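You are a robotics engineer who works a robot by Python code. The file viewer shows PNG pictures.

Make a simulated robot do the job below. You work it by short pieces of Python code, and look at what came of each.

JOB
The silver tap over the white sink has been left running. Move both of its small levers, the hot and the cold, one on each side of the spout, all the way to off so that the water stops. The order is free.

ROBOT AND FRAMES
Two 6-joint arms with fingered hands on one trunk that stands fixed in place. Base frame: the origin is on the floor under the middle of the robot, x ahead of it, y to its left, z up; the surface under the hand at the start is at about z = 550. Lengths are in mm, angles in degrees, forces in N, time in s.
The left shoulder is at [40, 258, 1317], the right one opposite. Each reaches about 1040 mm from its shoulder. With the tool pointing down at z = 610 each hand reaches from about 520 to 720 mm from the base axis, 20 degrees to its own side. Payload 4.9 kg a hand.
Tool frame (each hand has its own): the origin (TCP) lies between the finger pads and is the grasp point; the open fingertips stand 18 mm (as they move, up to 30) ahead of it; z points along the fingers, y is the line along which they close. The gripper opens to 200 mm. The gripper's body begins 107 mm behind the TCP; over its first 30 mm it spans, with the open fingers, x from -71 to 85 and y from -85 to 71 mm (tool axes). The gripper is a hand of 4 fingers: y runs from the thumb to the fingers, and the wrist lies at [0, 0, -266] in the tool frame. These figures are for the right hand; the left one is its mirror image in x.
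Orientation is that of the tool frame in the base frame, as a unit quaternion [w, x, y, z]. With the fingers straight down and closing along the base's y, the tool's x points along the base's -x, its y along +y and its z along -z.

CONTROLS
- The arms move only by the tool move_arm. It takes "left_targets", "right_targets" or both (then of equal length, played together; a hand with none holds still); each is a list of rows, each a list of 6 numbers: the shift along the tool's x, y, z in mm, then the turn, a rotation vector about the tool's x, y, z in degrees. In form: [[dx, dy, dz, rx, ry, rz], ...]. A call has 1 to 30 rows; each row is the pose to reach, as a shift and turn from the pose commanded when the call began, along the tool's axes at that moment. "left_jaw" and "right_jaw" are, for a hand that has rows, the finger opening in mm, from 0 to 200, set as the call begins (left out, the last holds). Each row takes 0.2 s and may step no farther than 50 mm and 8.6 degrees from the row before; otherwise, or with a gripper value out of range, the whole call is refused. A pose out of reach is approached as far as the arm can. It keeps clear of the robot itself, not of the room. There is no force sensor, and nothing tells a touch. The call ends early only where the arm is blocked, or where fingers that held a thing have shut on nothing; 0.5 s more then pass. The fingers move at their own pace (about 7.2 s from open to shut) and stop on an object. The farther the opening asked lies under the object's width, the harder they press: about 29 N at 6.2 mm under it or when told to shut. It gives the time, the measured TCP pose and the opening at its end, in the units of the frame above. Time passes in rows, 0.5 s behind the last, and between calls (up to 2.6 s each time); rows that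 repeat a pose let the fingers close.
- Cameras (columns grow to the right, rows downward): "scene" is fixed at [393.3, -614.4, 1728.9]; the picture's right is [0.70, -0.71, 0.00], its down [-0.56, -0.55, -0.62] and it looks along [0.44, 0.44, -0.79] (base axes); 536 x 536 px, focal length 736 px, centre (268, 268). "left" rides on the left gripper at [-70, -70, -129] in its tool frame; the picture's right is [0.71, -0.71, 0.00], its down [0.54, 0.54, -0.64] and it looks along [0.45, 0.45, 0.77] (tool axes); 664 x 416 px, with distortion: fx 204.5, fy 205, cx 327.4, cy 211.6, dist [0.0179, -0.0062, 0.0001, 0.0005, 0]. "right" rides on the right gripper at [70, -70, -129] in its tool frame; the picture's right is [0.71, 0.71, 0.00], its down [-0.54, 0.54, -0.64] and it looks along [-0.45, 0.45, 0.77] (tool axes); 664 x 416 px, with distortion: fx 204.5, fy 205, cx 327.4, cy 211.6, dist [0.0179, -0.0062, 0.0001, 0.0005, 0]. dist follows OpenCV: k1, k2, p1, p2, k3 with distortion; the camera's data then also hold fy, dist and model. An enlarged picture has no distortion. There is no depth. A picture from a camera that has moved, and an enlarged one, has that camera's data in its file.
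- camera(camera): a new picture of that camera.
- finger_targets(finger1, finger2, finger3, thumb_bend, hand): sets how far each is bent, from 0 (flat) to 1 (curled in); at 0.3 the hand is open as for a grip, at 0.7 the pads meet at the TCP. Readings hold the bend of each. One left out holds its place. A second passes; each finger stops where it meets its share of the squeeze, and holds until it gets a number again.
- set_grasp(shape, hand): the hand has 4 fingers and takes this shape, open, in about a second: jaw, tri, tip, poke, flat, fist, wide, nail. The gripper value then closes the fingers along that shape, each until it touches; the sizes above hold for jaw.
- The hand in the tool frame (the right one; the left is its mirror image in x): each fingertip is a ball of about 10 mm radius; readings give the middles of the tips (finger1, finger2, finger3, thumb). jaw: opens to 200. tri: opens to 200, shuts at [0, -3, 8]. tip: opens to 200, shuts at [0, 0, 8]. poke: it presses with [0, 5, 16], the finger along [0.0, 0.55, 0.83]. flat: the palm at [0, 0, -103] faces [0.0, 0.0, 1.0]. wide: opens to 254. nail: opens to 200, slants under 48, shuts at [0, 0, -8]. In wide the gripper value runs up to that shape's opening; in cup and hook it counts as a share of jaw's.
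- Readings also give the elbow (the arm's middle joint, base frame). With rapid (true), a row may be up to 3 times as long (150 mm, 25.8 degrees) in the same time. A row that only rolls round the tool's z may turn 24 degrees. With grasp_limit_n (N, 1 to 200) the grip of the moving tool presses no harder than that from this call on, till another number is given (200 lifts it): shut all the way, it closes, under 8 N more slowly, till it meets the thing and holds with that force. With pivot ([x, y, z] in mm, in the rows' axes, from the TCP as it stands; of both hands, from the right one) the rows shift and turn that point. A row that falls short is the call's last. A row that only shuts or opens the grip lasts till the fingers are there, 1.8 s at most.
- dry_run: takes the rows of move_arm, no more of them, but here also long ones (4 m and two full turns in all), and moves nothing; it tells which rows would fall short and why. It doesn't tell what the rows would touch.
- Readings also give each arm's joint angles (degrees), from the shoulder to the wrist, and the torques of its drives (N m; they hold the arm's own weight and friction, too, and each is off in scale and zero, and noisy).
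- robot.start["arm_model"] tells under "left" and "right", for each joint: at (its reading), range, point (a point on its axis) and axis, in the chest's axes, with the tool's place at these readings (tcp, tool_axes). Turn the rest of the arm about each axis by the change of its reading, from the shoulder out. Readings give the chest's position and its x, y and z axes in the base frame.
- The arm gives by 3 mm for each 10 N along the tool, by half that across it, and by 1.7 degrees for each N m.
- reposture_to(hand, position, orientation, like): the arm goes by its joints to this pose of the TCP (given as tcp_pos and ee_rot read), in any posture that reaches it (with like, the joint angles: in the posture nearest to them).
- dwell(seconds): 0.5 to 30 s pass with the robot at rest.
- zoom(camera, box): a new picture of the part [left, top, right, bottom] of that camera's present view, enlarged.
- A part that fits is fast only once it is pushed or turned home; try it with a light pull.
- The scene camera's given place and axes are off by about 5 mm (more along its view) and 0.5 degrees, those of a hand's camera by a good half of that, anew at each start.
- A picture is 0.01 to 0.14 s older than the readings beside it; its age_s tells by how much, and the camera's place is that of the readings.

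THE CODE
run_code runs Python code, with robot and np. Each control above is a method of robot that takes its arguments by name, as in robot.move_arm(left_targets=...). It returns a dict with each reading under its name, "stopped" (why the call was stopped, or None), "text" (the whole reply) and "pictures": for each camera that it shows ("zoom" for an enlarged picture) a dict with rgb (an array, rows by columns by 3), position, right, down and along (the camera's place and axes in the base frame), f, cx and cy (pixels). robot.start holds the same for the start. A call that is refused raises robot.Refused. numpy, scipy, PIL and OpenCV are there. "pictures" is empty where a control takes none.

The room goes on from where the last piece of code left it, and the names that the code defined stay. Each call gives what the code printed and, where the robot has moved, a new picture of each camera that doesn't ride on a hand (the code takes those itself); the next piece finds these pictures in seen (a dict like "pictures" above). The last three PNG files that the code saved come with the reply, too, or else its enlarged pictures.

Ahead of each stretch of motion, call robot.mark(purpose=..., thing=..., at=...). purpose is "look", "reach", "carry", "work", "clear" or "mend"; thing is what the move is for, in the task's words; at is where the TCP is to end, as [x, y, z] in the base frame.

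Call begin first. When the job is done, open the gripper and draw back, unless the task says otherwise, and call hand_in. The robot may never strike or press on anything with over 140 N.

Request:
begin()

```text
The code runs in /workdir/runs/start0.
t: 0.0
left_tcp_pos: [733.8, 69.2, 1072.1]
left_ee_rot: [0.001, 0.2, 0.98, 0.001]
left_grip_width: 200.0
left_shape: jaw
left_bend: [0.3, 0.3, 0.3, 0.3]
left_fingertips: [[-109.8, -0.4, 7.5], [0.3, 110.4, 8.2], [109.9, 0.4, 8.7], [0.0, -109.8, 7.7]]
left_joint angles: [63.2, -17.2, 0.0, 53.0, 61.3, -159.4, 148.4]
left_joint torques: [34.2, -4.23, -0.13, 11.23, 0.25, -0.01, 0.3]
left_elbow: [371.6, 148.3, 1189.1]
right_tcp_pos: [451.3, -514.8, 1130.6]
right_ee_rot: [-0.001, 0.201, 0.98, 0.0]
right_grip_width: 199.7
right_shape: jaw
right_bend: [0.3, 0.3, 0.3, 0.3]
right_fingertips: [[108.7, 0.4, 8.3], [0.0, 109.0, 8.2], [-108.9, -0.5, 8.4], [-0.9, -110.1, 8.1]]
right_joint angles: [3.8, 101.4, 0.0, 111.0, -112.9, 108.8, 98.7]
right_joint torques: [12.44, 18.79, 0.96, -4.1, -0.12, -0.16, -0.15]
right_elbow: [65.6, -624.6, 1396.2]
chest position: [0.3, 1.1, 1317.0]
chest axes: [[1.0, 0.0, 0.0], [0.0, 1.0, 0.0], [0.0, 0.0, 1.0]]
at 0 s; pictures: scene
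```

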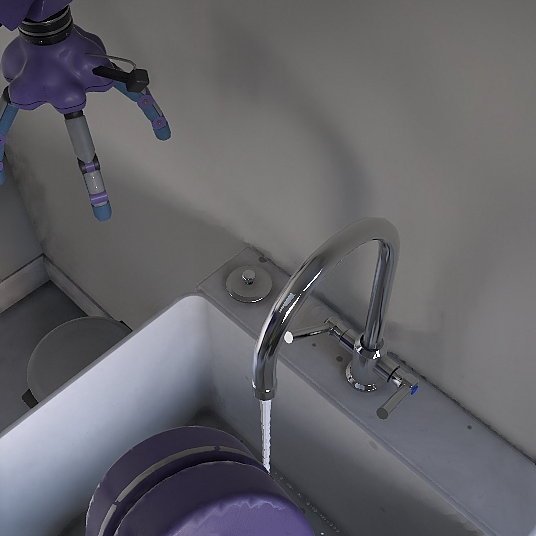

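```python
from PIL import Image
import json
print({k:v for k,v in robot.start.items() if k not in('pictures','text')})
def save(p,name):
    Image.fromarray(p['rgb']).save(name)
def meta(p):
    return {k:(np.round(v,4).tolist() if k not in('model',) else v) for k,v in p.items() if k!='rgb'}
P={}
for c in ['left','right']:
    r=robot.camera(camera=c); P[c]=r['pictures'][c]; save(P[c],c+'0.png'); print(meta(P[c]))
r=robot.zoom(camera='scene',box=[270,280,440,450]); Z0=r['pictures']['zoom']; save(Z0,'z0.png'); print(meta(Z0), Z0['rgb'].shape)
print(meta(robot.start['pictures']['scene']))
```

```text
{'stopped': None, 't': 0.0, 'left_tcp_pos': [733.8, 69.2, 1072.1], 'left_ee_rot': [0.001, 0.2, 0.98, 0.001], 'left_grip_width': 200.0, 'left_shape': 'jaw', 'left_bend': [0.3, 0.3, 0.3, 0.3], 'left_fingertips': [[-109.8, -0.4, 7.5], [0.3, 110.4, 8.2], [109.9, 0.4, 8.7], [0.0, -109.8, 7.7]], 'left_joint angles': [63.2, -17.2, 0.0, 53.0, 61.3, -159.4, 148.4], 'left_joint torques': [34.2, -4.23, -0.13, 11.23, 0.25, -0.01, 0.3], 'left_elbow': [371.6, 148.3, 1189.1], 'right_tcp_pos': [451.3, -514.8, 1130.6], 'right_ee_rot': [-0.001, 0.201, 0.98, 0.0], 'right_grip_width': 199.7, 'right_shape': 'jaw', 'right_bend': [0.3, 0.3, 0.3, 0.3], 'right_fingertips': [[108.7, 0.4, 8.3], [0.0, 109.0, 8.2], [-108.9, -0.5, 8.4], [-0.9, -110.1, 8.1]], 'right_joint angles': [3.8, 101.4, 0.0, 111.0, -112.9, 108.8, 98.7], 'right_joint torques': [12.44, 18.79, 0.96, -4.1, -0.12, -0.16, -0.15], 'right_elbow': [65.6, -624.6, 1396.2], 'chest position': [0.3, 1.1, 1317.0], 'chest axes': [[1.0, 0.0, 0.0], [0.0, 1.0, 0.0], [0.0, 0.0, 1.0]], 'arm_model': {'left': {'at': [63.22, -17.23, 0.0, 52.98, 61.3, -159.37, 148.39], 'range': [[-66.0, 170.0], [-23.0, 147.0], [0.0, 0.0], [2.0, 144.0], [-164.0, 164.0], [-164.0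, 164.0], [-172.0, 172.0]], 'point': [[40.0, 181.6, 0.0], [40.0, 258.1, 0.0], [135.5, 224.9, -48.2], [372.9, 147.5, -131.3], [497.5, 117.1, -102.4], [733.7, 68.8, 20.3], [733.9, 68.9, -34.7]], 'axis': [[0.0, -1.0, 0.0], [0.4505, 0.0, 0.8928], [0.0, 0.0, 0.0], [-0.2645, -0.9551, 0.1335], [-0.8731, 0.1784, -0.4537], [-0.8577, -0.1283, 0.4978], [-0.0026, -0.0008, 1.0]], 'slides': [False, False, False, False, False, False, False], 'tcp': [734.4, 69.0, -245.4], 'tool_axes': [[-0.9197, 0.3926, -0.0021], [0.3926, 0.9197, 0.0018], [0.0026, 0.0008, -1.0]]}, 'right': {'at': [3.84, 101.39, 0.0, 110.99, -112.95, 108.84, 98.69], 'range': [[-66.0, 170.0], [-23.0, 147.0], [0.0, 0.0], [2.0, 144.0], [-164.0, 164.0], [-164.0, 164.0], [-172.0, 172.0]], 'point': [[40.0, -181.7, 0.0], [40.0, -258.1, 0.0], [38.5, -367.9, 22.0], [67.8, -623.9, 75.7], [198.3, -609.2, 81.5], [451.6, -514.2, 79.3], [451.6, -514.2, 24.3]], 'axis': [[0.0, -1.0, 0.0], [-0.9978, 0.0, -0.067], [0.0, 0.0, 0.0], [-0.0657, 0.1974, 0.9781], [0.9363, 0.3511, -0.008], [0.2154, 0.8388, -0.5], [0.0, 0.0002, -1.0]], 'slides': [False, False, False, False, False, False, False], 'tcp': [451.5, -514.2, -186.4], 'tool_axes': [[-0.9198, 0.3923, 0.0001], [0.3923, 0.9198, 0.0001], [0.0, 0.0002, -1.0]]}}}
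{'position': [771.7, -23.1, 1201.0], 'right': [-0.9279, -0.3726, -0.003], 'down': [-0.2873, 0.7103, 0.6426], 'along': [-0.2372, 0.5971, -0.7663], 'f': 204.5, 'cx': 327.4, 'cy': 211.6, 'fy': 205.0, 'dist': [0.0179, -0.0062, 0.0001, 0.0005, 0.0], 'model': 'radial', 'age_s': 0.044}
{'position': [359.8, -551.6, 1258.4], 'right': [-0.3728, 0.9279, 0.0016], 'down': [0.7104, 0.2843, 0.6439], 'along': [0.597, 0.2411, -0.7652], 'f': 204.5, 'cx': 327.4, 'cy': 211.6, 'fy': 205.0, 'dist': [0.0179, -0.0062, 0.0001, 0.0005, 0.0], 'model': 'radial', 'age_s': 0.051}
{'position': [393.3, -614.4, 1728.9], 'right': [0.7044, -0.7098, 0.0], 'down': [-0.5582, -0.5539, -0.6178], 'along': [0.4385, 0.4351, -0.7864], 'f': 2321.6, 'cx': -6.3, 'cy': -37.8, 'age_s': 0.063} (536, 536, 3)
{'position': [393.3, -614.4, 1728.9], 'right': [0.7044, -0.7098, 0.0], 'down': [-0.5582, -0.5539, -0.6178], 'along': [0.4385, 0.4351, -0.7864], 'f': 736.3, 'cx': 268.0, 'cy': 268.0, 'age_s': 0.063}
at 0 s; pictures: left0.png, right0.png, z0.png
```

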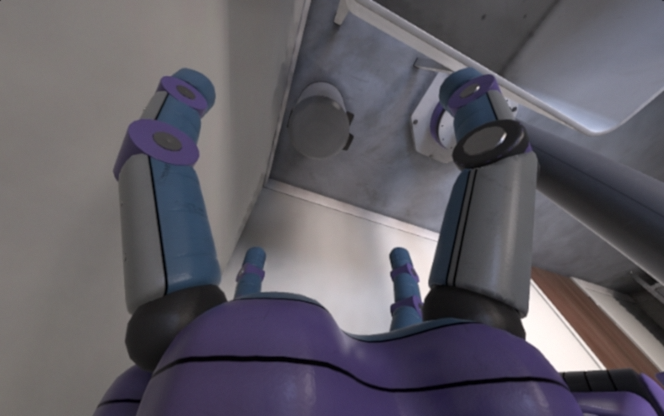

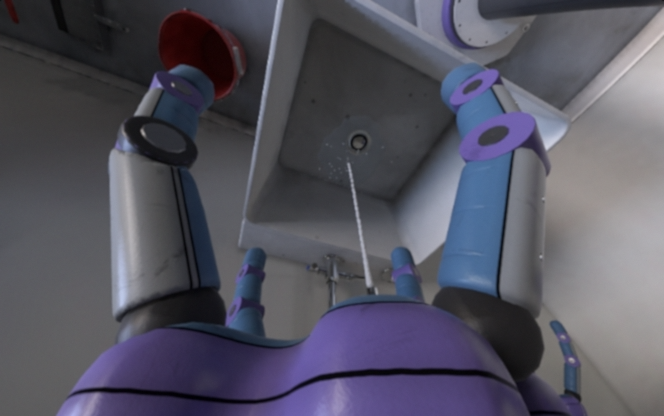

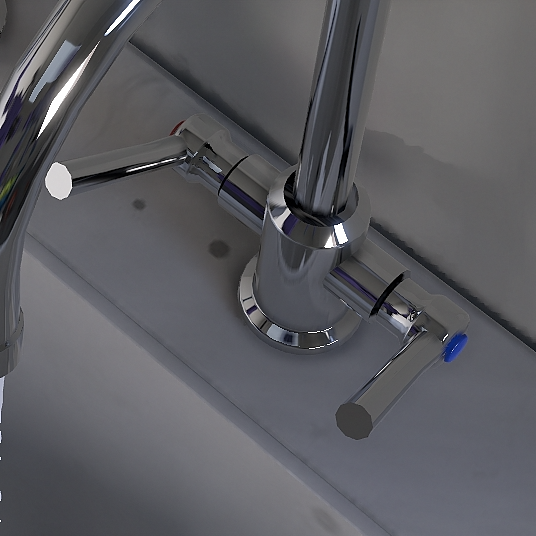

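```python
r=robot.zoom(camera='right',box=[295,235,395,315]); ZR=r['pictures']['zoom']; save(ZR,'zr.png'); print(meta(ZR), ZR['rgb'].shape)
r=robot.zoom(camera='scene',box=[275,290,365,380]); Z1=r['pictures']['zoom']; save(Z1,'z1.png'); print(meta(Z1))
r=robot.zoom(camera='scene',box=[340,335,430,425]); Z2=r['pictures']['zoom']; save(Z2,'z2.png'); print(meta(Z2))
```

```text
{'position': [359.8, -551.6, 1258.4], 'right': [-0.3728, 0.9279, 0.0016], 'down': [0.7104, 0.2843, 0.6439], 'along': [0.597, 0.2411, -0.7652], 'f': 1068.4, 'cx': 240.2, 'cy': -121.8, 'age_s': 0.051} (415, 664, 3)
{'position': [393.3, -614.4, 1728.9], 'right': [0.7044, -0.7098, 0.0], 'down': [-0.5582, -0.5539, -0.6178], 'along': [0.4385, 0.4351, -0.7864], 'f': 4385.2, 'cx': -41.7, 'cy': -131.0, 'age_s': 0.063}
{'position': [393.3, -614.4, 1728.9], 'right': [0.7044, -0.7098, 0.0], 'down': [-0.5582, -0.5539, -0.6178], 'along': [0.4385, 0.4351, -0.7864], 'f': 4385.2, 'cx': -428.8, 'cy': -399.0, 'age_s': 0.063}
at 0 s; pictures: zr.png, z1.png, z2.png
```

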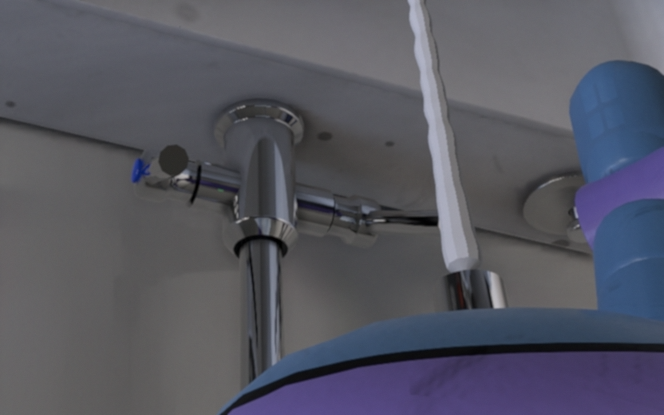

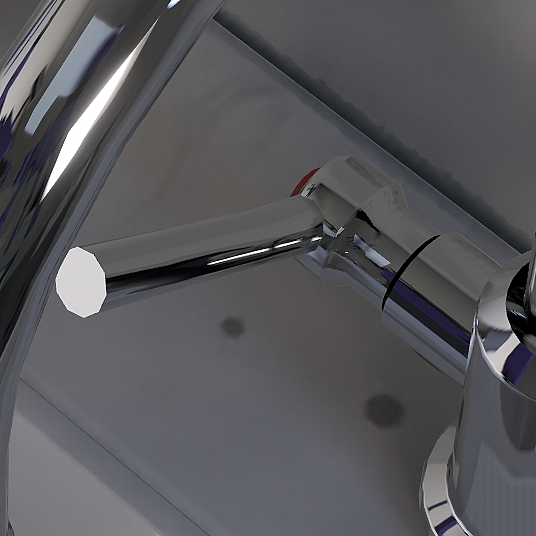

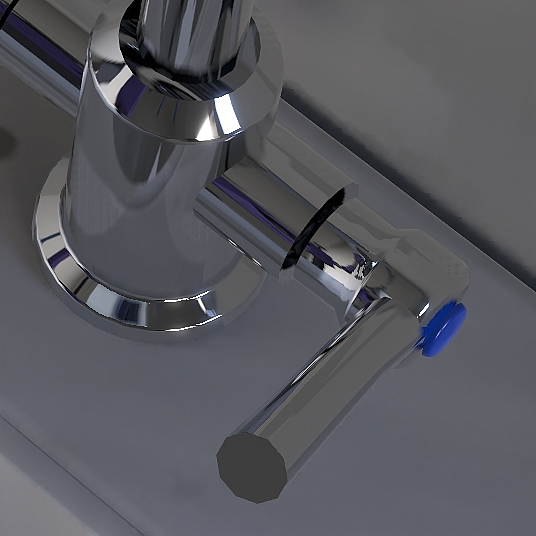

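```python
import cv2
def ray(p,uv):
    u,v=uv
    if p.get('dist') is not None:
        K=np.array([[p['f'],0,p['cx']],[0,p['fy'],p['cy']],[0,0,1]],float)
        x,y=cv2.undistortPoints(np.array([[[u,v]]],float),K,np.array(p['dist'],float))[0,0]
    else:
        x=(u-p['cx'])/p['f']; y=(v-p['cy'])/p['f']
    d=np.array(p['right'])*x+np.array(p['down'])*y+np.array(p['along'])
    return np.array(p['position'],float), d/np.linalg.norm(d)
def tri(*obs):
    A=np.zeros((3,3));b=np.zeros(3);R=[]
    for p,uv in obs:
        o,d=ray(p,uv);M=np.eye(3)-np.outer(d,d);A+=M;b+=M@o;R.append((o,M))
    X=np.linalg.solve(A,b)
    return X,[round(float(np.linalg.norm(M@(X-o))),1) for o,M in R]
def proj(p,X):
    d=np.array(X,float)-np.array(p['position']);z=d@np.array(p['along'])
    x=d@np.array(p['right'])/z;y=d@np.array(p['down'])/z
    if p.get('dist') is not None:
        k1,k2,p1,p2,k3=p['dist'];r2=x*x+y*y;s=1+k1*r2+k2*r2*r2+k3*r2**3
        x,y=x*s+2*p1*x*y+p2*(r2+2*x*x),y*s+p1*(r2+2*y*y)+2*p2*x*y
        return np.array([p['f']*x+p['cx'],p['fy']*y+p['cy']])
    return np.array([p['f']*x+p['cx'],p['f']*y+p['cy']])
def onplane(p,uv,P0,n):
    o,d=ray(p,uv);n=np.array(n,float);return o+d*((np.array(P0)-o)@n)/(d@n)
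S0=robot.start['pictures']['scene']
for n,o in dict(blue=[(Z2,(444,329)),(ZR,(138,171))],ctip=[(Z2,(252,467)),(ZR,(174,160))],s1=[(Z1,(384,410)),(ZR,(324,136))],s2=[(Z1,(232,326)),(ZR,(389,143))],s3=[(S0,(469.5,427.5)),(ZR,(10,104))],hothub=[(Z1,(338,215)),(ZR,(362,220))],outlet=[(S0,(264,394)),(ZR,(472,277))],collar=[(Z0,(322,197)),(ZR,(260,246))],base=[(Z0,(301,298)),(ZR,(259,130))]).items():
    X,e=tri(*o);print(n,X.round(1),e)
```

```text
blue [ 834.6 -425.2  920.5] [5.6, 5.6]
ctip [ 762.  -427.7  962. ] [4.7, 4.7]
s1 [ 825.6 -315.4  874.9] [4.3, 4.3]
s2 [ 817.7 -276.3  874.9] [4.0, 4.0]
s3 [ 869.8 -495.4  869.9] [6.2, 6.2]
hothub [ 832.5 -291.4  921. ] [4.0, 4.0]
outlet [ 642.6 -357.  1069.2] [3.2, 3.2]
collar [ 834.2 -354.1  949.8] [4.6, 4.6]
base [ 830.1 -355.8  878.4] [5.2, 5.2]
at 0 s; pictures: none, as the robot has not moved
```

```python
zd=873
for n,p,uv in [('wall',Z0,(131,43)),('wall',Z0,(535,361)),('wall',S0,(535,463)),('wall',S0,(250,245)),('front',Z0,(30,235)),('front',Z0,(388,535)),('front',S0,(197,290))]:
    print(n,onplane(p,uv,[0,0,zd],[0,0,1]).round(1))
for n,p,uv in [('wall',ZR,(0,118)),('wall',ZR,(590,253)),('front',ZR,(60,0)),('front',ZR,(570,135))]:
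    print(n,onplane(p,uv,[0,0,zd],[0,0,1]).round(1))
print('blue',onplane(Z2,(444,329),[0,0,920],[0,0,1]).round(1),'red',onplane(Z1,(310,192),[0,0,920],[0,0,1]).round(1))
for z in range(955,1000,5):
    print(z,onplane(Z2,(252,467),[0,0,z],[0,0,1]).round(1),onplane(Z1,(81,282),[0,0,z],[0,0,1]).round(1))
r=robot.zoom(camera='scene',box=[220,190,440,410]); Z3=r['pictures']['zoom']; save(Z3,'z3.png')
r=robot.zoom(camera='scene',box=[0,0,230,230]); Z4=r['pictures']['zoom']; save(Z4,'z4.png')
r=robot.zoom(camera='scene',box=[220,380,310,470]); W0=r['pictures']['zoom']; save(W0,'w0.png')
```

```text
wall [ 881.4 -218.3  873. ]
wall [ 879.4 -447.1  873. ]
wall [ 885.3 -586.5  873. ]
wall [882.8 -90.3 873. ]
front [ 775.8 -256.8  873. ]
front [ 776.6 -452.2  873. ]
front [769.6 -96.5 873. ]
wall [ 881.2 -491.8  873. ]
wall [877.8 -90.5 873. ]
front [ 772.4 -486.4  873. ]
front [ 772.2 -175.1  873. ]
blue [ 835.6 -430.7  920. ] red [ 834.6 -286.4  920. ]
955 [ 766.1 -430.8  955. ] [ 765.  -281.7  955. ]
960 [ 763.7 -432.   960. ] [ 762.6 -283.9  960. ]
965 [ 761.3 -433.2  965. ] [ 760.2 -286.   965. ]
970 [ 758.9 -434.4  970. ] [ 757.8 -288.2  970. ]
975 [ 756.5 -435.5  975. ] [ 755.4 -290.3  975. ]
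980 [ 754.1 -436.7  980. ] [ 753.  -292.5  980. ]
985 [ 751.7 -437.9  985. ] [ 750.6 -294.6  985. ]
990 [ 749.3 -439.1  990. ] [ 748.2 -296.8  990. ]
995 [ 746.9 -440.3  995. ] [ 745.8 -298.9  995. ]
at 0 s; pictures: z3.png, z4.png, w0.png
```

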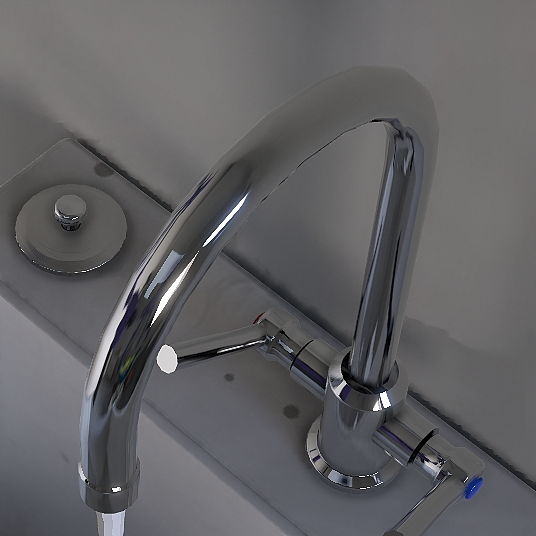

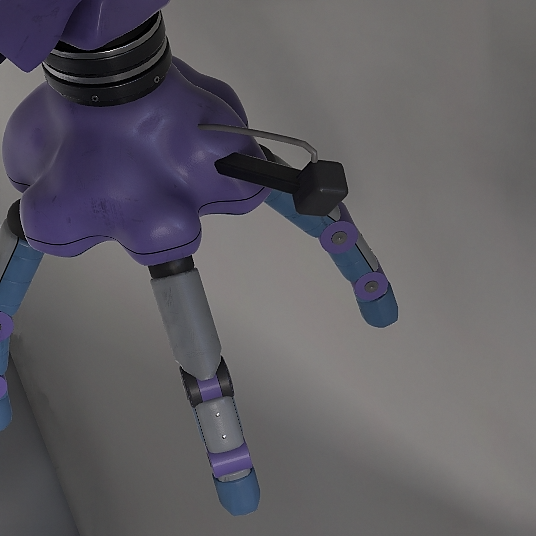

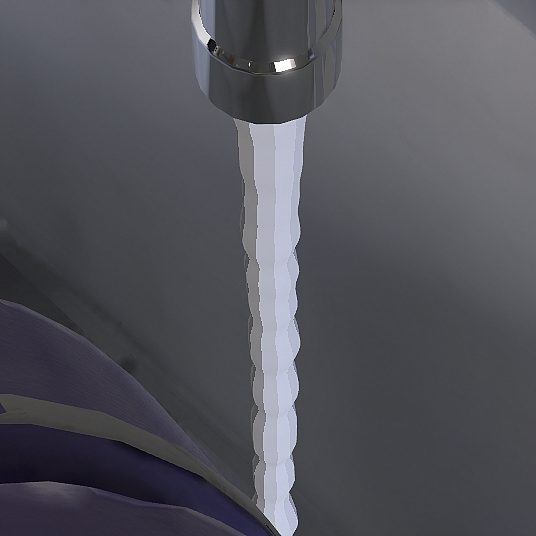

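```python
from scipy.spatial.transform import Rotation as Rot, Slerp
def Rq(q): return Rot.from_quat([q[1],q[2],q[3],q[0]]).as_matrix()
def qR(R):
    q=Rot.from_matrix(R).as_quat();return [q[3],q[0],q[1],q[2]]
st=robot.start
def tips(r,h): return np.array(r[h+'_tcp_pos'])+np.array(r[h+'_fingertips'])@Rq(r[h+'_ee_rot']).T
im=Z4['rgb'].copy()
for t in tips(st,'left'):
    uv=proj(Z4,t);rad=10*Z4['f']/((t-Z4['position'])@np.array(Z4['along']));print(t.round(1),uv.round(1),rad)
    cv2.circle(im,tuple(int(round(x)) for x in uv),int(rad),(255,255,0),1)
Image.fromarray(im).resize((1072,1072)).save('c0.png')
r=robot.zoom(camera='right',box=[220,225,440,345]); ZF=r['pictures']['zoom']
im=ZF['rgb'].copy()
for t in tips(st,'right'):
    uv=proj(ZF,t);rad=10*ZF['f']/((t-ZF['position'])@np.array(ZF['along']));print(t.round(1),uv.round(1),rad)
    cv2.circle(im,tuple(int(round(x)) for x in uv),int(rad),(255,255,0),1)
Image.fromarray(im).resize((im.shape[1]*2,im.shape[0]*2)).save('c1.png')
r=robot.zoom(camera='left',box=[220,225,440,345]); ZFL=r['pictures']['zoom']
im=ZFL['rgb'].copy()
for t in tips(st,'left'):
    uv=proj(ZFL,t);rad=10*ZFL['f']/((t-ZFL['position'])@np.array(ZFL['along']));print(t.round(1),uv.round(1),rad)
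    cv2.circle(im,tuple(int(round(x)) for x in uv),int(rad),(255,255,0),1)
Image.fromarray(im).resize((im.shape[1]*2,im.shape[0]*2)).save('c2.png')
```

```text
[ 834.7   25.8 1064.8] [376.9 295.5] 17.257050284413577
[ 776.8  170.9 1064.2] [147.2 228.5] 16.61821067805804
[ 632.9  112.6 1063.2] [ -6.2 397.2] 18.161223303157016
[ 690.8  -31.8 1064.1] [238.6 476.8] 18.925697376020093
[ 351.5 -471.6 1122.5] [ 728.3 -383.5] 52.40261149036608
[ 494.2 -414.6 1122.4] [543.6 120.3] 28.523631707235836
[ 551.2 -558.1 1122. ] [102.8 118.9] 28.561865551508728
[ 408.8 -616.4 1122.5] [ -89.8 -388.2] 52.730092388979045
[ 834.7   25.8 1064.8] [ -73.9 -383.7] 52.24857397524129
[ 776.8  170.9 1064.2] [108.1 123.4] 28.247485076527113
[ 632.9  112.6 1063.2] [546.6 121.6] 28.238500144585966
[ 690.8  -31.8 1064.1] [ 735.1 -383. ] 52.15922361469394
at 0 s; pictures: c0.png, c1.png, c2.png
```

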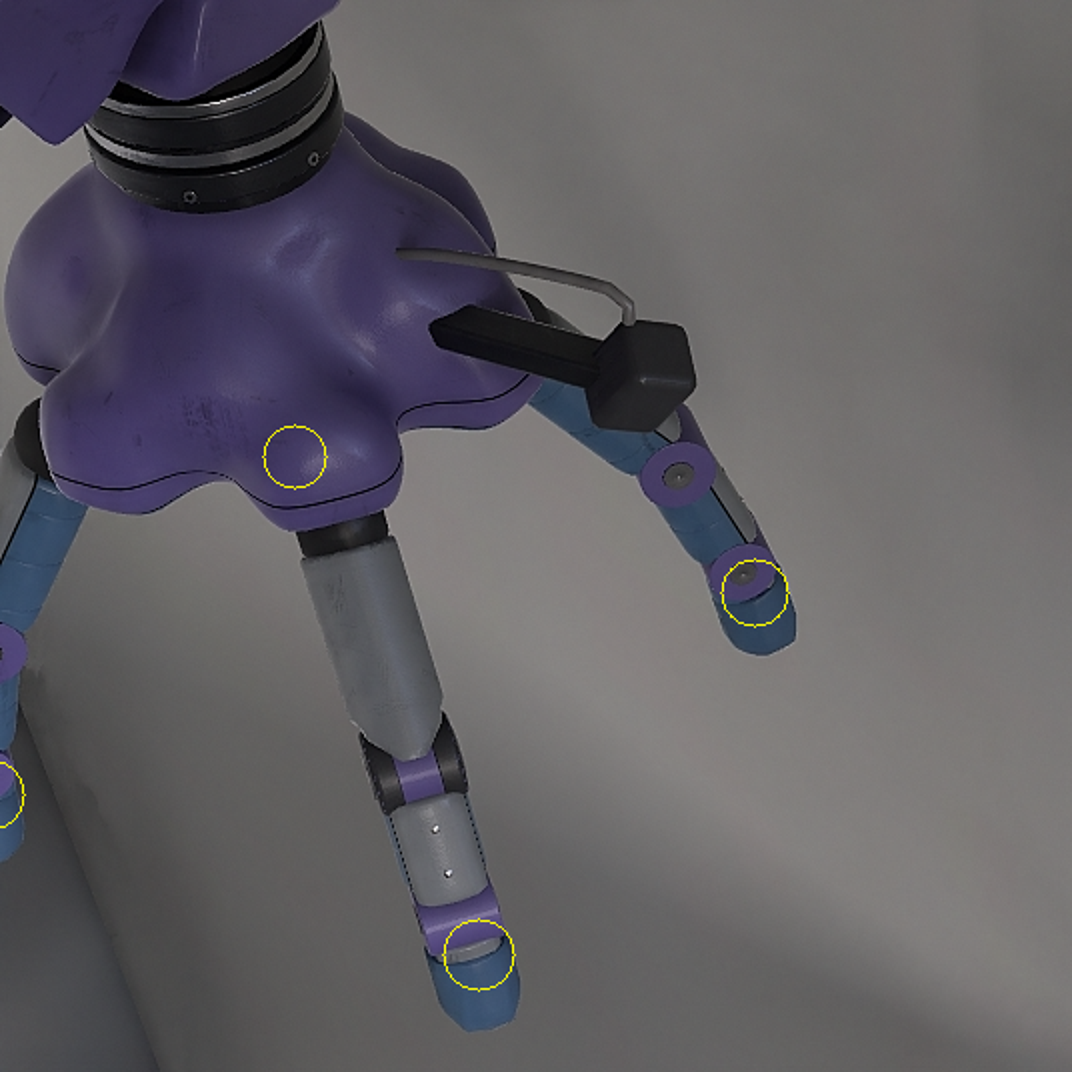

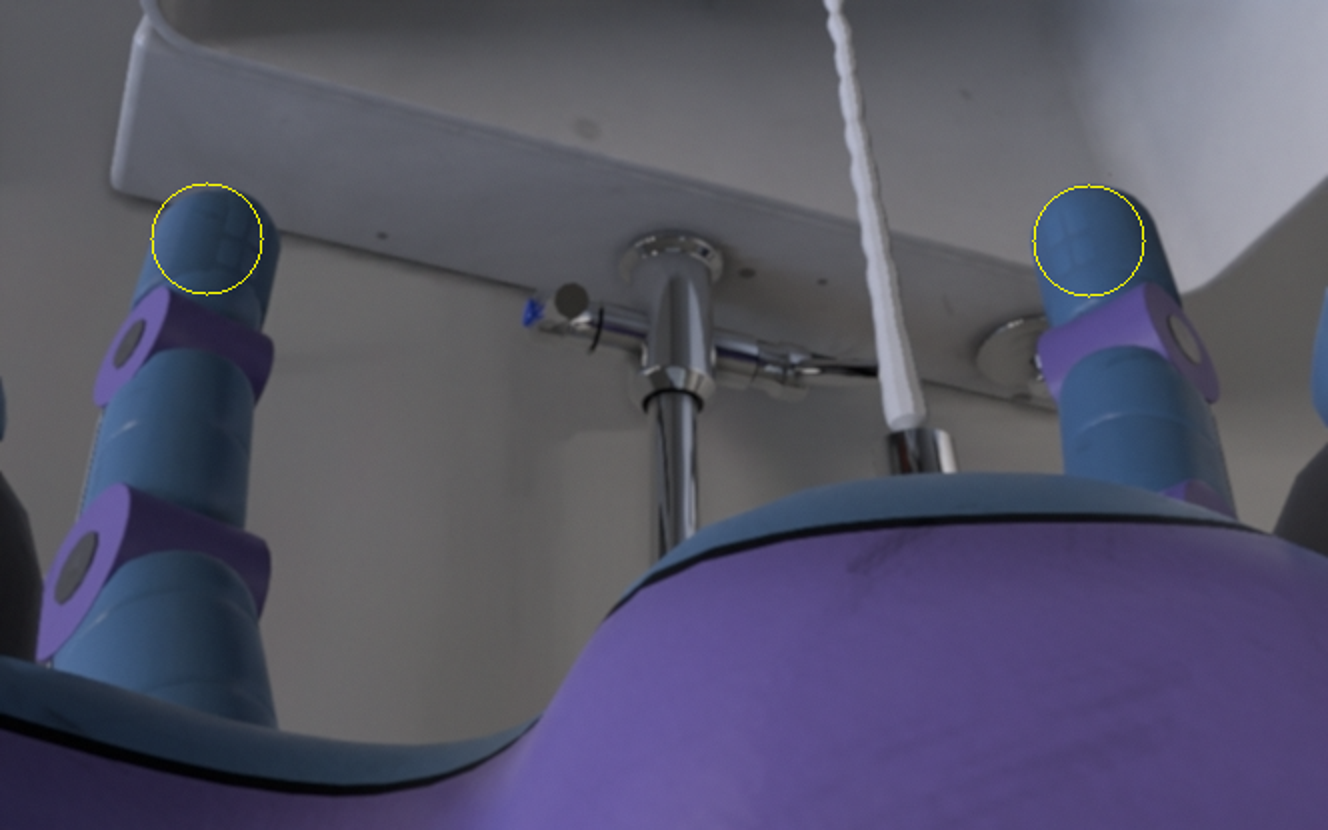

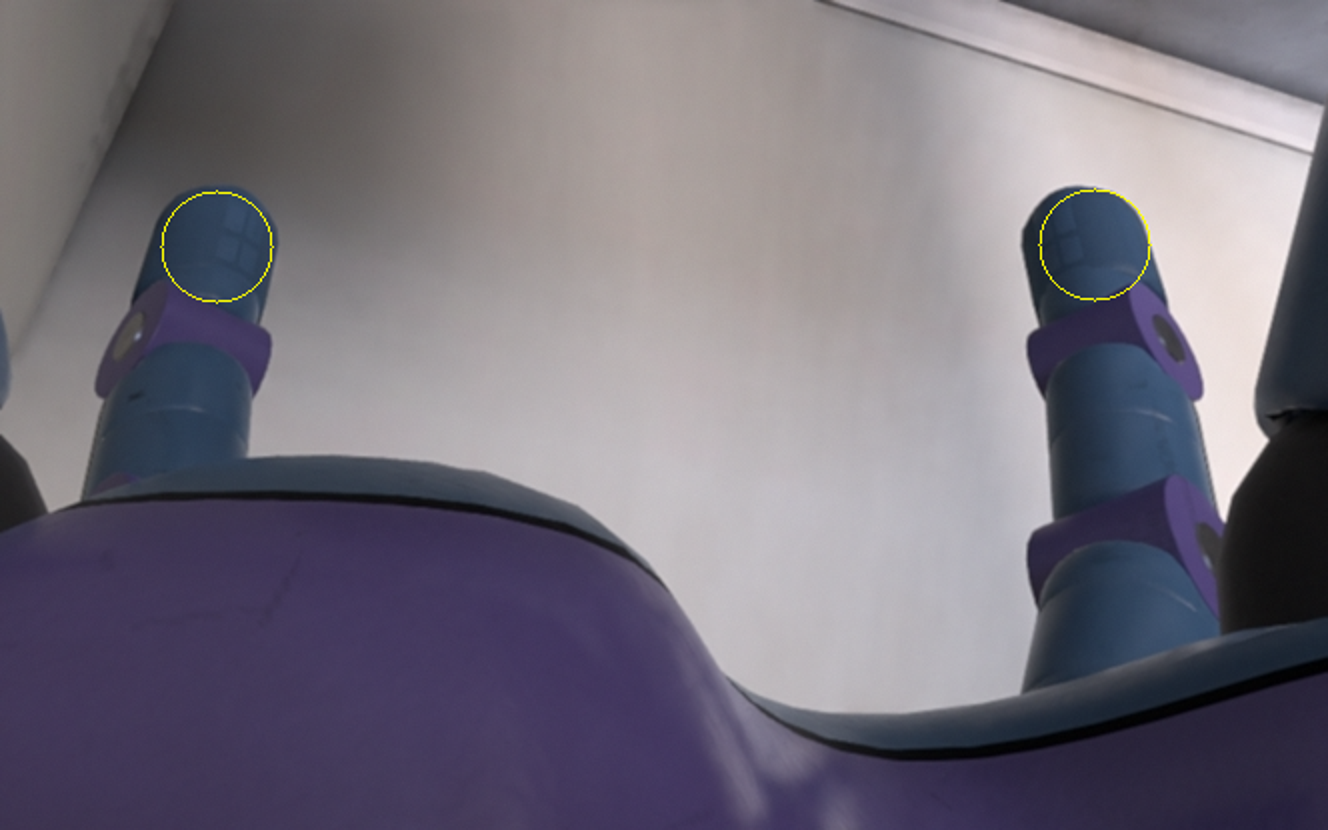

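```python
from scipy.optimize import least_squares
AM=st['arm_model'];CH=np.array(st['chest position'])
def fk(h,q,full=False):
    m=AM[h];R=np.eye(3);t=np.zeros(3);pts=[]
    for i in range(7):
        a=np.array(m['axis'][i]);p=np.array(m['point'][i]);pts.append(R@p+t+CH)
        if np.linalg.norm(a)<.5: continue
        Ri=Rot.from_rotvec(a/np.linalg.norm(a)*np.radians(q[i]-m['at'][i])).as_matrix()
        t=R@(p-Ri@p)+t;R=R@Ri
    T=Rot.from_matrix(np.array(m['tool_axes']).T).as_matrix()
    out=(R@np.array(m['tcp'])+t+CH,R@T)
    return out+(np.array(pts),) if full else out
IDX=[0,1,3,4,5,6]
def ik(h,p,R,q0):
    rg=np.array(AM[h]['range'])[IDX]
    def f(x):
        q=np.zeros(7);q[IDX]=x;pp,RR=fk(h,q)
        return np.r_[pp-p,300*Rot.from_matrix(RR@R.T).as_rotvec()]
    s=least_squares(f,np.clip(np.array(q0)[IDX],rg[:,0]+.01,rg[:,1]-.01),bounds=(rg[:,0],rg[:,1]),max_nfev=60)
    q=np.zeros(7);q[IDX]=s.x;return q,np.linalg.norm(s.fun)
def ori(head,pitch,roll):
    a,b=np.radians([head,pitch]);z=np.array([np.cos(a)*np.cos(b),np.sin(a)*np.cos(b),-np.sin(b)])
    x=np.array([-np.sin(a),np.cos(a),0]);y=np.cross(z,x)
    return np.c_[x,y,z]@Rot.from_euler('z',roll,degrees=True).as_matrix()
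def line(p0,R0,p1,R1,n):
    s=Slerp([0,1],Rot.from_matrix([R0,R1]))
    return [(np.array(p0)+(np.array(p1)-np.array(p0))*k/n,s(k/n).as_matrix()) for k in range(1,n+1)]
def follow(h,path,q0):
    Q=[];E=[];q=np.array(q0)
    for p,R in path:
        q,e=ik(h,p,R,q);Q.append(q);E.append(e)
    return np.array(Q),np.array(E)
np.set_printoptions(suppress=True,linewidth=200)
for h,y,opts in [('right',-425,[(30,25,-30),(35,30,-30),(25,25,-40),(20,20,-45),(20,20,-80)]),('left',-283,[(-30,25,30),(-35,25,0),(-35,20,-45),(-40,15,-100),(-45,20,30),(-45,20,0),(-50,15,-110)])]:
    for o in opts:
        R=ori(*o);p0=st[h+'_tcp_pos'];R0=Rq(st[h+'_ee_rot'])
        path=line(p0,R0,[720,y,935],R,14)+line([720,y,935],R,[765,y,940],R,2)+line([765,y,940],R,[825,y,990],R,3)
        Q,E=follow(h,path,st[h+'_joint angles'])
        print(h,o,'rot',round(np.degrees(Rot.from_matrix(R@R0.T).magnitude())),'err',E.max().round(1),'maxstep',np.abs(np.diff(Q,axis=0)).max().round(1),Q[13].round(0),Q[-1].round(0),'finger',(R@[0,.55,.83]).round(2))
```

```text
right (30, 25, -30) rot 65 err 2.6 maxstep 9.3 [   9.   41.    0.   85. -107.   51.   84.] [  31.   31.    0.   67. -122.   63.   79.] finger [0.69 0.71 0.08]
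right (35, 30, -30) rot 60 err 25.4 maxstep 32.6 [-66. 139.   0.  82.  70.  49. -11.] [-66. 147.   0.  70.  65.  48.   7.] finger [ 0.63  0.77 -0.  ]
right (25, 25, -40) rot 65 err 4.5 maxstep 9.7 [   6.   40.    0.   88. -113.   46.   84.] [  28.   31.    0.   72. -126.   58.   78.] finger [0.69 0.71 0.03]
right (20, 20, -45) rot 70 err 11.0 maxstep 15.5 [   3.   39.    0.   91. -111.   35.   84.] [  24.   30.    0.   75. -123.   48.   79.] finger [0.72 0.68 0.08]
right (20, 20, -80) rot 77 err 10.8 maxstep 16.5 [   3.   39.    0.   91. -111.   35.   49.] [  24.   30.    0.   75. -123.   48.   44.] finger [ 0.58  0.79 -0.19]
left (-30, 25, 30) rot 136 err 178.6 maxstep 40.0 [ 37. -23.   0.  42.  61. -40. -90.] [ 69. -23.   0.   2.  72. -24. -99.] finger [ 0.69 -0.71  0.08]
left (-35, 25, 0) rot 116 err 155.6 maxstep 30.0 [ 37. -23.   0.  42.  62. -43. -60.] [ 69. -23.   0.   2.  73. -27. -70.] finger [ 0.81 -0.56  0.15]
left (-35, 20, -45) rot 88 err 143.0 maxstep 29.1 [ 35. -23.   0.  41.  73. -40. -29.] [ 67. -23.   0.   2.  89. -25. -44.] finger [ 0.97 -0.21  0.08]
left (-40, 15, -100) rot 75 err 118.7 maxstep 27.3 [ 35. -23.   0.  39.  84. -41.  14.] [ 65. -23.   0.   2. 103. -29.  -3.] finger [ 0.94 -0.08 -0.31]
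left (-45, 20, 30) rot 149 err 147.9 maxstep 31.4 [  37.  -23.    0.   42.   72.  -47. -100.] [  68.  -23.    0.    2.   86.  -32. -115.] finger [ 0.47 -0.86  0.16]
left (-45, 20, 0) rot 125 err 131.8 maxstep 31.4 [ 37. -23.   0.  42.  72. -47. -70.] [ 68. -23.   0.   2.  86. -32. -85.] finger [ 0.68 -0.68  0.23]
left (-50, 15, -110) rot 75 err 88.0 maxstep 30.1 [ 37. -23.   0.  40.  81. -49.  30.] [ 66. -23.   0.   2.  97. -35.  14.] finger [ 0.88 -0.24 -0.4 ]
at 0 s; pictures: none, as the robot has not moved
```

```python
YC=-355
for uv in [(108,495),(110,420),(135,330),(190,240),(250,170),(310,115),(370,92),(410,120),(405,200),(372,380)]:
    print(onplane(Z3,uv,[0,-358.5,0],[0,1,0]).round(0),end=' ')
print()
for uv in [(568,120),(545,150),(350,0),(278,0),(240,245),(430,258)]:
    print(onplane(P['right'],uv,[0,0,873],[0,0,1]).round(0),end=' ')
print()
h='right';p0=np.array(st[h+'_tcp_pos']);R0=Rq(st[h+'_ee_rot'])
for oc,om,oh in [((30,25,-30),(0,35,0),(-30,25,30)),((30,28,-35),(0,35,0),(-28,28,35)),((28,28,-35),(0,35,-15),(-30,28,10))]:
    Rc,Rm,Rh=ori(*oc),ori(*om),ori(*oh)
    path=line(p0,R0,[700,-460,945],Rc,14)+line([700,-460,945],Rc,[760,-427,943],Rc,2)+line([760,-427,943],Rc,[820,-427,995],Rc,2)+line([820,-427,995],Rc,[630,-440,980],Rc,4)+line([630,-440,980],Rc,[580,-355,970],Rm,6)+line([580,-355,970],Rm,[640,-265,955],Rh,6)+line([640,-265,955],Rh,[760,-283,943],Rh,3)+line([760,-283,943],Rh,[820,-283,995],Rh,2)
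    Q,E=follow(h,path,st[h+'_joint angles'])
    print(oc,om,oh)
    for i in range(1,len(Q),2): print(path[i][0].round(0),Q[i].round(0),E[i].round(1),fk(h,Q[i],True)[2][3].round(0))
```

```text
[ 646. -358. 1067.] [ 647. -358. 1125.] [ 661. -358. 1174.] [ 689. -358. 1203.] [ 721. -358. 1216.] [ 754. -358. 1219.] [ 792. -358. 1202.] [ 825. -358. 1156.] [ 835. -358. 1093.] [ 839. -358.  938.] 
[ 305. -113.  873.] [358. -95. 873.] [ 314. -538.  873.] [ 349. -625.  873.] [ 868. -615.  873.] [715. -74. 873.] 
(30, 25, -30) (0, 35, 0) (-30, 25, 30)
[ 487. -507. 1104.] [   7.   90.    0.  109. -119.  107.  100.] 3.8 [  73. -630. 1321.]
[ 522. -499. 1078.] [   2.   90.    0.  107. -111.   89.  105.] 8.5 [  73. -630. 1318.]
[ 558. -491. 1051.] [  -4.   90.    0.  105. -102.   71.  109.] 8.9 [  73. -630. 1315.]
[ 593. -483. 1025.] [-11.  90.   0. 104. -91.  52. 109.] 2.2 [  73. -630. 1311.]
[ 629. -476.  998.] [  -3.   70.    0.  100. -103.   56.  104.] 0.0 [  67. -608. 1190.]
[ 664. -468.  972.] [   1.   58.    0.   94. -103.   53.   95.] 0.0 [  76. -573. 1119.]
[ 700. -460.  945.] [  5.  47.   0.  85. -97.  49.  81.] 0.0 [  96. -531. 1068.]
[ 760. -427.  943.] [  17.   36.    0.   77. -113.   56.   81.] 0.0 [ 159. -477. 1038.]
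[ 820. -427.  995.] [  30.   32.    0.   69. -122.   63.   80.] 0.0 [ 226. -454. 1059.]
[ 725. -434.  988.] [  10.   45.    0.   88. -108.   53.   90.] 0.0 [ 121. -520. 1062.]
[ 630. -440.  980.] [-16.  70.   0. 102. -69.  25.  87.] 0.0 [  37. -608. 1186.]
[ 613. -412.  977.] [ -23.   74.    0.  113. -131.   14.  172.] 2.9 [  31. -616. 1209.]
[ 597. -383.  973.] [ -11.   48.    0.  120. -159.   50.  172.] 35.2 [  26. -536. 1068.]
[ 580. -355.  970.] [  -5.   41.    0.  120. -164.   70.  172.] 73.5 [  51. -503. 1034.]
[ 600. -325.  965.] [  -3.   29.    0.  114. -164.   60.  172.] 135.3 [  56. -439.  990.]
[ 620. -295.  960.] [ -31.  -23.    0.  123. -164.    8.  163.] 163.8 [-107. -111. 1005.]
[ 640. -265.  955.] [ -4. -23.   0. 114. -34. -55.  70.] 14.9 [  49. -111.  972.]
[ 720. -277.  947.] [  8. -17.   0. 100. -35. -58.  80.] 0.0 [ 123. -146.  969.]
[ 790. -283.  969.] [ 20. -13.   0.  89. -32. -61.  84.] 0.0 [ 194. -172.  986.]
(30, 28, -35) (0, 35, 0) (-28, 28, 35)
[ 487. -507. 1104.] [   7.   90.    0.  110. -120.  107.   99.] 2.7 [  73. -630. 1321.]
[ 522. -499. 1078.] [   2.   90.    0.  108. -112.   90.  105.] 6.3 [  73. -630. 1318.]
[ 558. -491. 1051.] [  -4.   90.    0.  106. -104.   72.  108.] 5.9 [  73. -630. 1315.]
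[ 593. -483. 1025.] [  -6.   84.    0.  104. -101.   60.  108.] 0.0 [  69. -628. 1277.]
[ 629. -476.  998.] [  -1.   68.    0.  100. -109.   61.  101.] 0.0 [  71. -604. 1180.]
[ 664. -468.  972.] [   2.   57.    0.   94. -109.   57.   93.] 0.0 [  82. -571. 1116.]
[ 700. -460.  945.] [   6.   47.    0.   86. -103.   52.   80.] 0.0 [ 100. -531. 1069.]
[ 760. -427.  943.] [  18.   36.    0.   78. -118.   59.   78.] 0.0 [ 165. -476. 1040.]
[ 820. -427.  995.] [  31.   32.    0.   69. -127.   67.   77.] 0.0 [ 233. -453. 1062.]
[ 725. -434.  988.] [  12.   44.    0.   88. -114.   57.   87.] 0.0 [ 127. -518. 1063.]
[ 630. -440.  980.] [-15.  71.   0. 103. -78.  28.  91.] 0.0 [  40. -609. 1189.]
[ 613. -412.  977.] [ -23.   76.    0.  114. -133.   16.  172.] 0.5 [  36. -619. 1222.]
[ 597. -383.  973.] [ -11.   50.    0.  120. -160.   51.  172.] 30.5 [  25. -541. 1073.]
[ 580. -355.  970.] [  -5.   41.    0.  120. -164.   70.  172.] 73.5 [  51. -503. 1034.]
[ 600. -325.  965.] [  -2.   29.    0.  114. -164.   63.  172.] 136.2 [  62. -440.  991.]
[ 620. -295.  960.] [ -31.  -23.    0.  123. -164.   10.  166.] 168.2 [-109. -111. 1006.]
[ 640. -265.  955.] [ -3. -23.   0. 115. -28. -59.  72.] 9.0 [  54. -111.  972.]
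[ 720. -277.  947.] [  9. -16.   0. 101. -27. -62.  81.] 0.0 [ 128. -154.  968.]
[ 790. -283.  969.] [ 20. -12.   0.  90. -25. -65.  85.] 0.0 [ 198. -180.  986.]
(28, 28, -35) (0, 35, -15) (-30, 28, 10)
[ 487. -507. 1104.] [   7.   90.    0.  110. -120.  107.  100.] 2.9 [  73. -630. 1321.]
[ 522. -499. 1078.] [   2.   90.    0.  108. -112.   90.  105.] 6.7 [  73. -630. 1318.]
[ 558. -491. 1051.] [  -4.   90.    0.  107. -105.   72.  109.] 6.7 [  73. -630. 1315.]
[ 593. -483. 1025.] [-10.  90.   0. 105. -96.  54. 111.] 0.1 [  73. -630. 1311.]
[ 629. -476.  998.] [  -2.   69.    0.  101. -110.   59.  105.] 0.0 [  69. -606. 1184.]
[ 664. -468.  972.] [   2.   58.    0.   95. -110.   55.   97.] 0.0 [  78. -572. 1118.]
[ 700. -460.  945.] [   5.   48.    0.   87. -105.   50.   84.] 0.0 [  96. -532. 1069.]
[ 760. -427.  943.] [  17.   36.    0.   79. -120.   57.   82.] 0.0 [ 160. -476. 1037.]
[ 820. -427.  995.] [  30.   32.    0.   71. -128.   65.   80.] 0.0 [ 228. -452. 1058.]
[ 725. -434.  988.] [  11.   45.    0.   90. -115.   55.   91.] 0.0 [ 123. -519. 1062.]
[ 630. -440.  980.] [-16.  72.   0. 104. -81.  25.  97.] 0.0 [  39. -611. 1196.]
[ 613. -412.  977.] [ -23.   76.    0.  115. -138.   18.  172.] 0.0 [  36. -619. 1223.]
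[ 597. -383.  973.] [ -15.   55.    0.  122. -162.   47.  172.] 14.6 [  17. -563. 1102.]
[ 580. -355.  970.] [ -10.   49.    0.  124. -164.   62.  172.] 46.7 [  29. -538. 1070.]
[ 600. -325.  965.] [  -7.   38.    0.  119. -164.   60.  172.] 103.3 [  40. -487. 1021.]
[ 620. -295.  960.] [  -6.   25.    0.  112. -164.   48.  172.] 162.6 [  39. -413.  977.]
[ 640. -265.  955.] [ -28.  -23.    0.  118. -164.    3.  158.] 189.3 [ -90. -111.  997.]
[ 720. -277.  947.] [   9.  -17.    0.  100.  116.   63. -155.] 0.0 [ 131. -148.  970.]
[ 790. -283.  969.] [  21.  -13.    0.   89.  117.   66. -153.] 0.0 [ 202. -175.  989.]
at 0 s; pictures: none, as the robot has not moved
```

```python
def seg(a,b,r,n=6): return [np.r_[np.array(a)+(np.array(b)-np.array(a))*t,r] for t in np.linspace(0,1,n)]
HAND=np.array(seg([0,-52,-107],[0,-36,-42],16)+seg([0,-36,-42],[0,0,8],12)+seg([52,0,-107],[92,0,-60],16)+seg([-52,0,-107],[-92,0,-60],16)+seg([0,52,-107],[0,92,-60],16)+seg([40,-40,-140],[72,-72,-132],20,3)+[[45*np.cos(a),45*np.sin(a),-135,36] for a in np.arange(8)*np.pi/4]+seg([0,0,-170],[0,0,-266],52))
OB={'stream':np.array(seg([643,-356,600],[643,-356,1065],7,60)),
    'spout':np.array(seg([643,-356,1065],[643,-356,1125],14)+[[738.5-95.5*np.cos(a),-356,1125+95.5*np.sin(a),13] for a in np.linspace(0,np.pi,30)]+seg([834,-355,1125],[834,-355,950],12,20)+seg([834,-355,940],[834,-355,875],23))}
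def clear(p,R,q=None):
    C=p+HAND[:,:3]@R.T;r=HAND[:,3]
    if q is not None:
        pts=fk('right',q,True)[2];A=np.array(seg(pts[3],pts[5],70,10));C=np.r_[C,A[:,:3]];r=np.r_[r,A[:,3]]
    o={k:int((np.linalg.norm(C[:,None]-v[None,:,:3],axis=2)-r[:,None]-v[None,:,3]).min()) for k,v in OB.items()}
    o['wall']=int((880-C[:,0]-r).min());o['overdeck']=int((C[:,2]-r-875).min());return o
Rc=ori(28,28,-35);pre=np.array([712,-455,946.])
qs=np.array(st['right_joint angles']);qc,e=ik('right',pre,Rc,[6,47,0,86,-103,52,80]);print(qc.round(1),e)
for t in np.linspace(0,1,11):
    q=qs+(qc-qs)*t;p,R=fk('right',q);print(p.round(0),R[:,2].round(2),clear(p,R,q))
for p in [[760,-427,945],[815,-427,995]]: print(clear(np.array(p),Rc))
```

```text
[   7.7   45.2    0.    85.9 -108.3   51.7   84.2] 4.548804066279932e-13
[ 452. -513. 1130.] [-0.  0. -1.] {'stream': 189, 'spout': 149, 'wall': 327, 'overdeck': 235}
[ 483. -511. 1112.] [ 0.1   0.09 -0.99] {'stream': 169, 'spout': 129, 'wall': 301, 'overdeck': 217}
[ 514. -508. 1095.] [ 0.19  0.17 -0.97] {'stream': 150, 'spout': 111, 'wall': 276, 'overdeck': 199}
[ 543. -504. 1077.] [ 0.28  0.24 -0.93] {'stream': 132, 'spout': 94, 'wall': 253, 'overdeck': 183}
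[ 572. -500. 1060.] [ 0.37  0.3  -0.88] {'stream': 114, 'spout': 80, 'wall': 231, 'overdeck': 166}
[ 599. -496. 1043.] [ 0.45  0.35 -0.82] {'stream': 97, 'spout': 68, 'wall': 211, 'overdeck': 149}
[ 625. -490. 1026.] [ 0.53  0.39 -0.75] {'stream': 82, 'spout': 58, 'wall': 193, 'overdeck': 132}
[ 650. -484. 1007.] [ 0.6   0.42 -0.68] {'stream': 67, 'spout': 52, 'wall': 177, 'overdeck': 114}
[ 673. -476.  988.] [ 0.67  0.43 -0.61] {'stream': 55, 'spout': 46, 'wall': 163, 'overdeck': 91}
[ 693. -467.  968.] [ 0.73  0.43 -0.54] {'stream': 48, 'spout': 41, 'wall': 151, 'overdeck': 58}
[ 712. -455.  946.] [ 0.78  0.41 -0.47] {'stream': 44, 'spout': 41, 'wall': 141, 'overdeck': 24}
{'stream': 20, 'spout': 49, 'wall': 93, 'overdeck': 23}
{'stream': 56, 'spout': 40, 'wall': 38, 'overdeck': 73}
at 0 s; pictures: none, as the robot has not moved
```

```python
Rc=ori(34,28,-40);pre=np.array([722,-465,947.])
qc,e=ik('right',pre,Rc,[6,47,0,86,-103,52,80]);print(qc.round(1),e)
robot.mark(purpose='reach',thing='cold lever',at=pre.tolist())
r=robot.set_grasp(shape='poke',hand='right');print(r['text'])
p=robot.camera(camera='right')['pictures']['right'];save(p,'r1.png')
```

```text
[  13.9   43.7    0.    77.6 -105.4   61.4   65.2] 1.346914529346449e-12
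t: 1.6
left_tcp_pos: [733.8, 69.2, 1072.1]
left_ee_rot: [0.001, 0.2, 0.98, 0.001]
left_grip_width: 200.0
left_shape: jaw
left_bend: [0.3, 0.3, 0.3, 0.3]
left_fingertips: [[-109.8, -0.4, 7.5], [0.3, 110.4, 8.2], [109.9, 0.4, 8.7], [0.0, -109.8, 7.7]]
left_joint angles: [63.2, -17.2, 0.0, 53.0, 61.3, -159.4, 148.4]
left_joint torques: [34.08, -3.78, 0.11, 11.62, 0.2, 0.08, 0.3]
left_elbow: [371.6, 148.3, 1189.1]
right_tcp_pos: [451.4, -514.8, 1130.7]
right_ee_rot: [-0.001, 0.201, 0.98, 0.0]
right_grip_width: 0.0
right_shape: poke
right_bend: [0.75, 0.76, 0.75, 0.83]
right_fingertips: [[33.1, 0.2, -36.5], [-0.7, 31.5, -35.5], [-32.4, 0.3, -36.2], [0.4, 0.7, 6.3]]
right_joint angles: [3.9, 101.4, 0.0, 111.0, -112.9, 108.9, 98.7]
right_joint torques: [12.3, 17.9, 0.87, -4.11, -0.11, -0.21, -0.11]
right_elbow: [65.6, -624.6, 1396.2]
chest position: [0.3, 1.1, 1317.0]
chest axes: [[1.0, 0.0, 0.0], [0.0, 1.0, 0.0], [0.0, 0.0, 1.0]]
at 2 s; pictures: scene, r1.png
```

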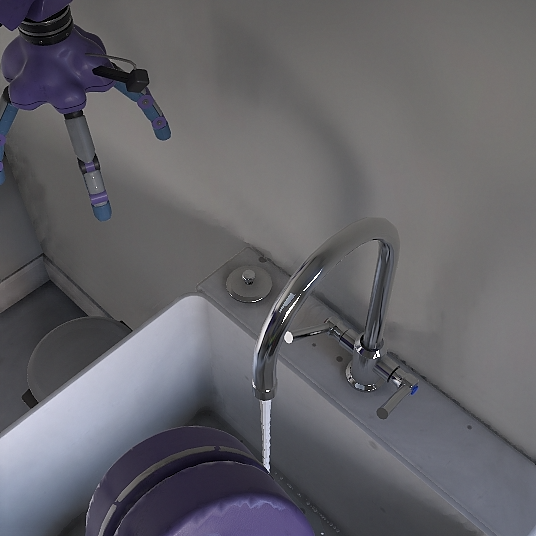

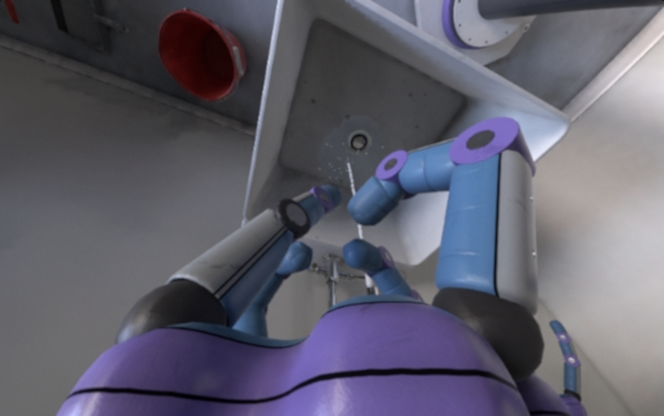

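```python
Rt=Rq(r['right_ee_rot']);pt=np.array(r['right_tcp_pos'])
for uv in [(481,139),(391,164)]:
    print('f1',((onplane(p,uv,pt+Rt@[0,-11,0],Rt[:,1])-pt)@Rt).round(0))
for uv in [(294,215),(327,199)]:
    print('th',((onplane(p,uv,pt+Rt@[11,0,0],Rt[:,0])-pt)@Rt).round(0))
```

```text
f1 [ 89. -11. -54.]
f1 [ 58. -11. -30.]
th [ 11. -34. -51.]
th [ 11. -11. -16.]
at 2 s; pictures: none, as the robot has not moved
```

```python
TH=seg([0,-54,-112],[0,-34,-51],15)+seg([0,-34,-51],[0,-11,-16],13)+seg([0,-11,-16],[0,0,6.5],10.5)
OT=[]
for d in ([1,0],[-1,0],[0,1]):
    f=lambda a,z:[d[0]*a,d[1]*a,z]
    OT+=seg(f(54,-112),f(89,-54),15)+seg(f(89,-54),f(58,-30),13)+seg(f(58,-30),f(33,-36),11)
OT+=seg([40,-40,-140],[72,-72,-132],20,3)+[[45*np.cos(a),45*np.sin(a),-135,36] for a in np.arange(8)*np.pi/4]+seg([0,0,-170],[0,0,-266],52)
HAND=np.array(TH+OT);OT=np.array(OT);TH=np.array(TH)
AX=np.array([834,-355,920.]);TIP=np.array([0.4,0.5,6.5])
def lever(side,th,s): 
    t=np.radians(th);return AX+np.array([-np.sin(t)*s,side*(62+11*s/84),np.cos(t)*s])
def ball(side,th,s=70,gap=17.):
    t=np.radians(th);return lever(side,th,s)+gap*np.array([-np.cos(t),0,-np.sin(t)])
def levclear(p,R,side,th,H):
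    L=np.array([lever(side,th,s) for s in np.linspace(0,80,17)]);C=p+H[:,:3]@R.T
    return round((np.linalg.norm(C[:,None]-L[None],axis=2)-H[:,3:4]-7).min(),1)
for th in (60,45,30,15,0,-10):
    b=ball(-1,th);p_=b-Rc@TIP;print(th,b.round(0),clear(p_,Rc),levclear(p_,Rc,-1,th,OT),levclear(p_,Rc,-1,th,TH[:12]))
ok=True
for t in np.linspace(0,1,11):
    q=qs+(qc-qs)*t;p_,R_=fk('right',q);c=clear(p_,R_,q);ok&=min(c['stream'],c['spout'])>25
print(ok,c)
if ok:
    r=robot.reposture_to(hand='right',position=pre.tolist(),orientation=qR(Rc),like=qc.tolist())
    def show(r):
        print('t',r['t'],'stopped',r['stopped']);[print(k,r['right_'+k]) for k in('tcp_pos','ee_rot','fingertips','joint angles','joint torques')];print('tip',tips(r,'right')[3].round(1))
    show(r)
    R2=robot.camera(camera='right')['pictures']['right'];save(R2,'r2.png')
    ZR2=robot.zoom(camera='right',box=[250,130,440,280])['pictures']['zoom'];save(ZR2,'zr2.png')
```

```text
60 [ 765. -426.  940.] {'stream': 39, 'spout': 57, 'wall': 83, 'overdeck': 20} 21.8 9.2
45 [ 772. -426.  957.] {'stream': 42, 'spout': 58, 'wall': 76, 'overdeck': 37} 24.7 11.9
30 [ 784. -426.  972.] {'stream': 47, 'spout': 55, 'wall': 64, 'overdeck': 52} 27.3 14.3
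15 [ 799. -426.  983.] {'stream': 56, 'spout': 54, 'wall': 49, 'overdeck': 63} 30.6 16.4
0 [ 817. -426.  990.] {'stream': 69, 'spout': 41, 'wall': 31, 'overdeck': 70} 34.3 17.7
-10 [ 829. -426.  992.] {'stream': 75, 'spout': 33, 'wall': 19, 'overdeck': 72} 36.7 18.2
True {'stream': 56, 'spout': 55, 'wall': 122, 'overdeck': 24}
t 5.3 stopped None
tcp_pos [721.9, -465.8, 946.9]
ee_rot [0.384, 0.119, 0.849, 0.343]
fingertips [[34.2, 0.2, -37.4], [0.0, 35.0, -39.2], [-33.5, -0.7, -39.1], [0.4, -0.3, 8.1]]
joint angles [13.9, 43.6, 0.0, 77.7, -105.7, 61.3, 65.4]
joint torques [17.66, 16.57, 1.05, 8.74, 1.16, -0.68, -0.11]
tip [ 727.6 -461.9  942.7]
at 5 s; pictures: scene, r2.png, zr2.png
```

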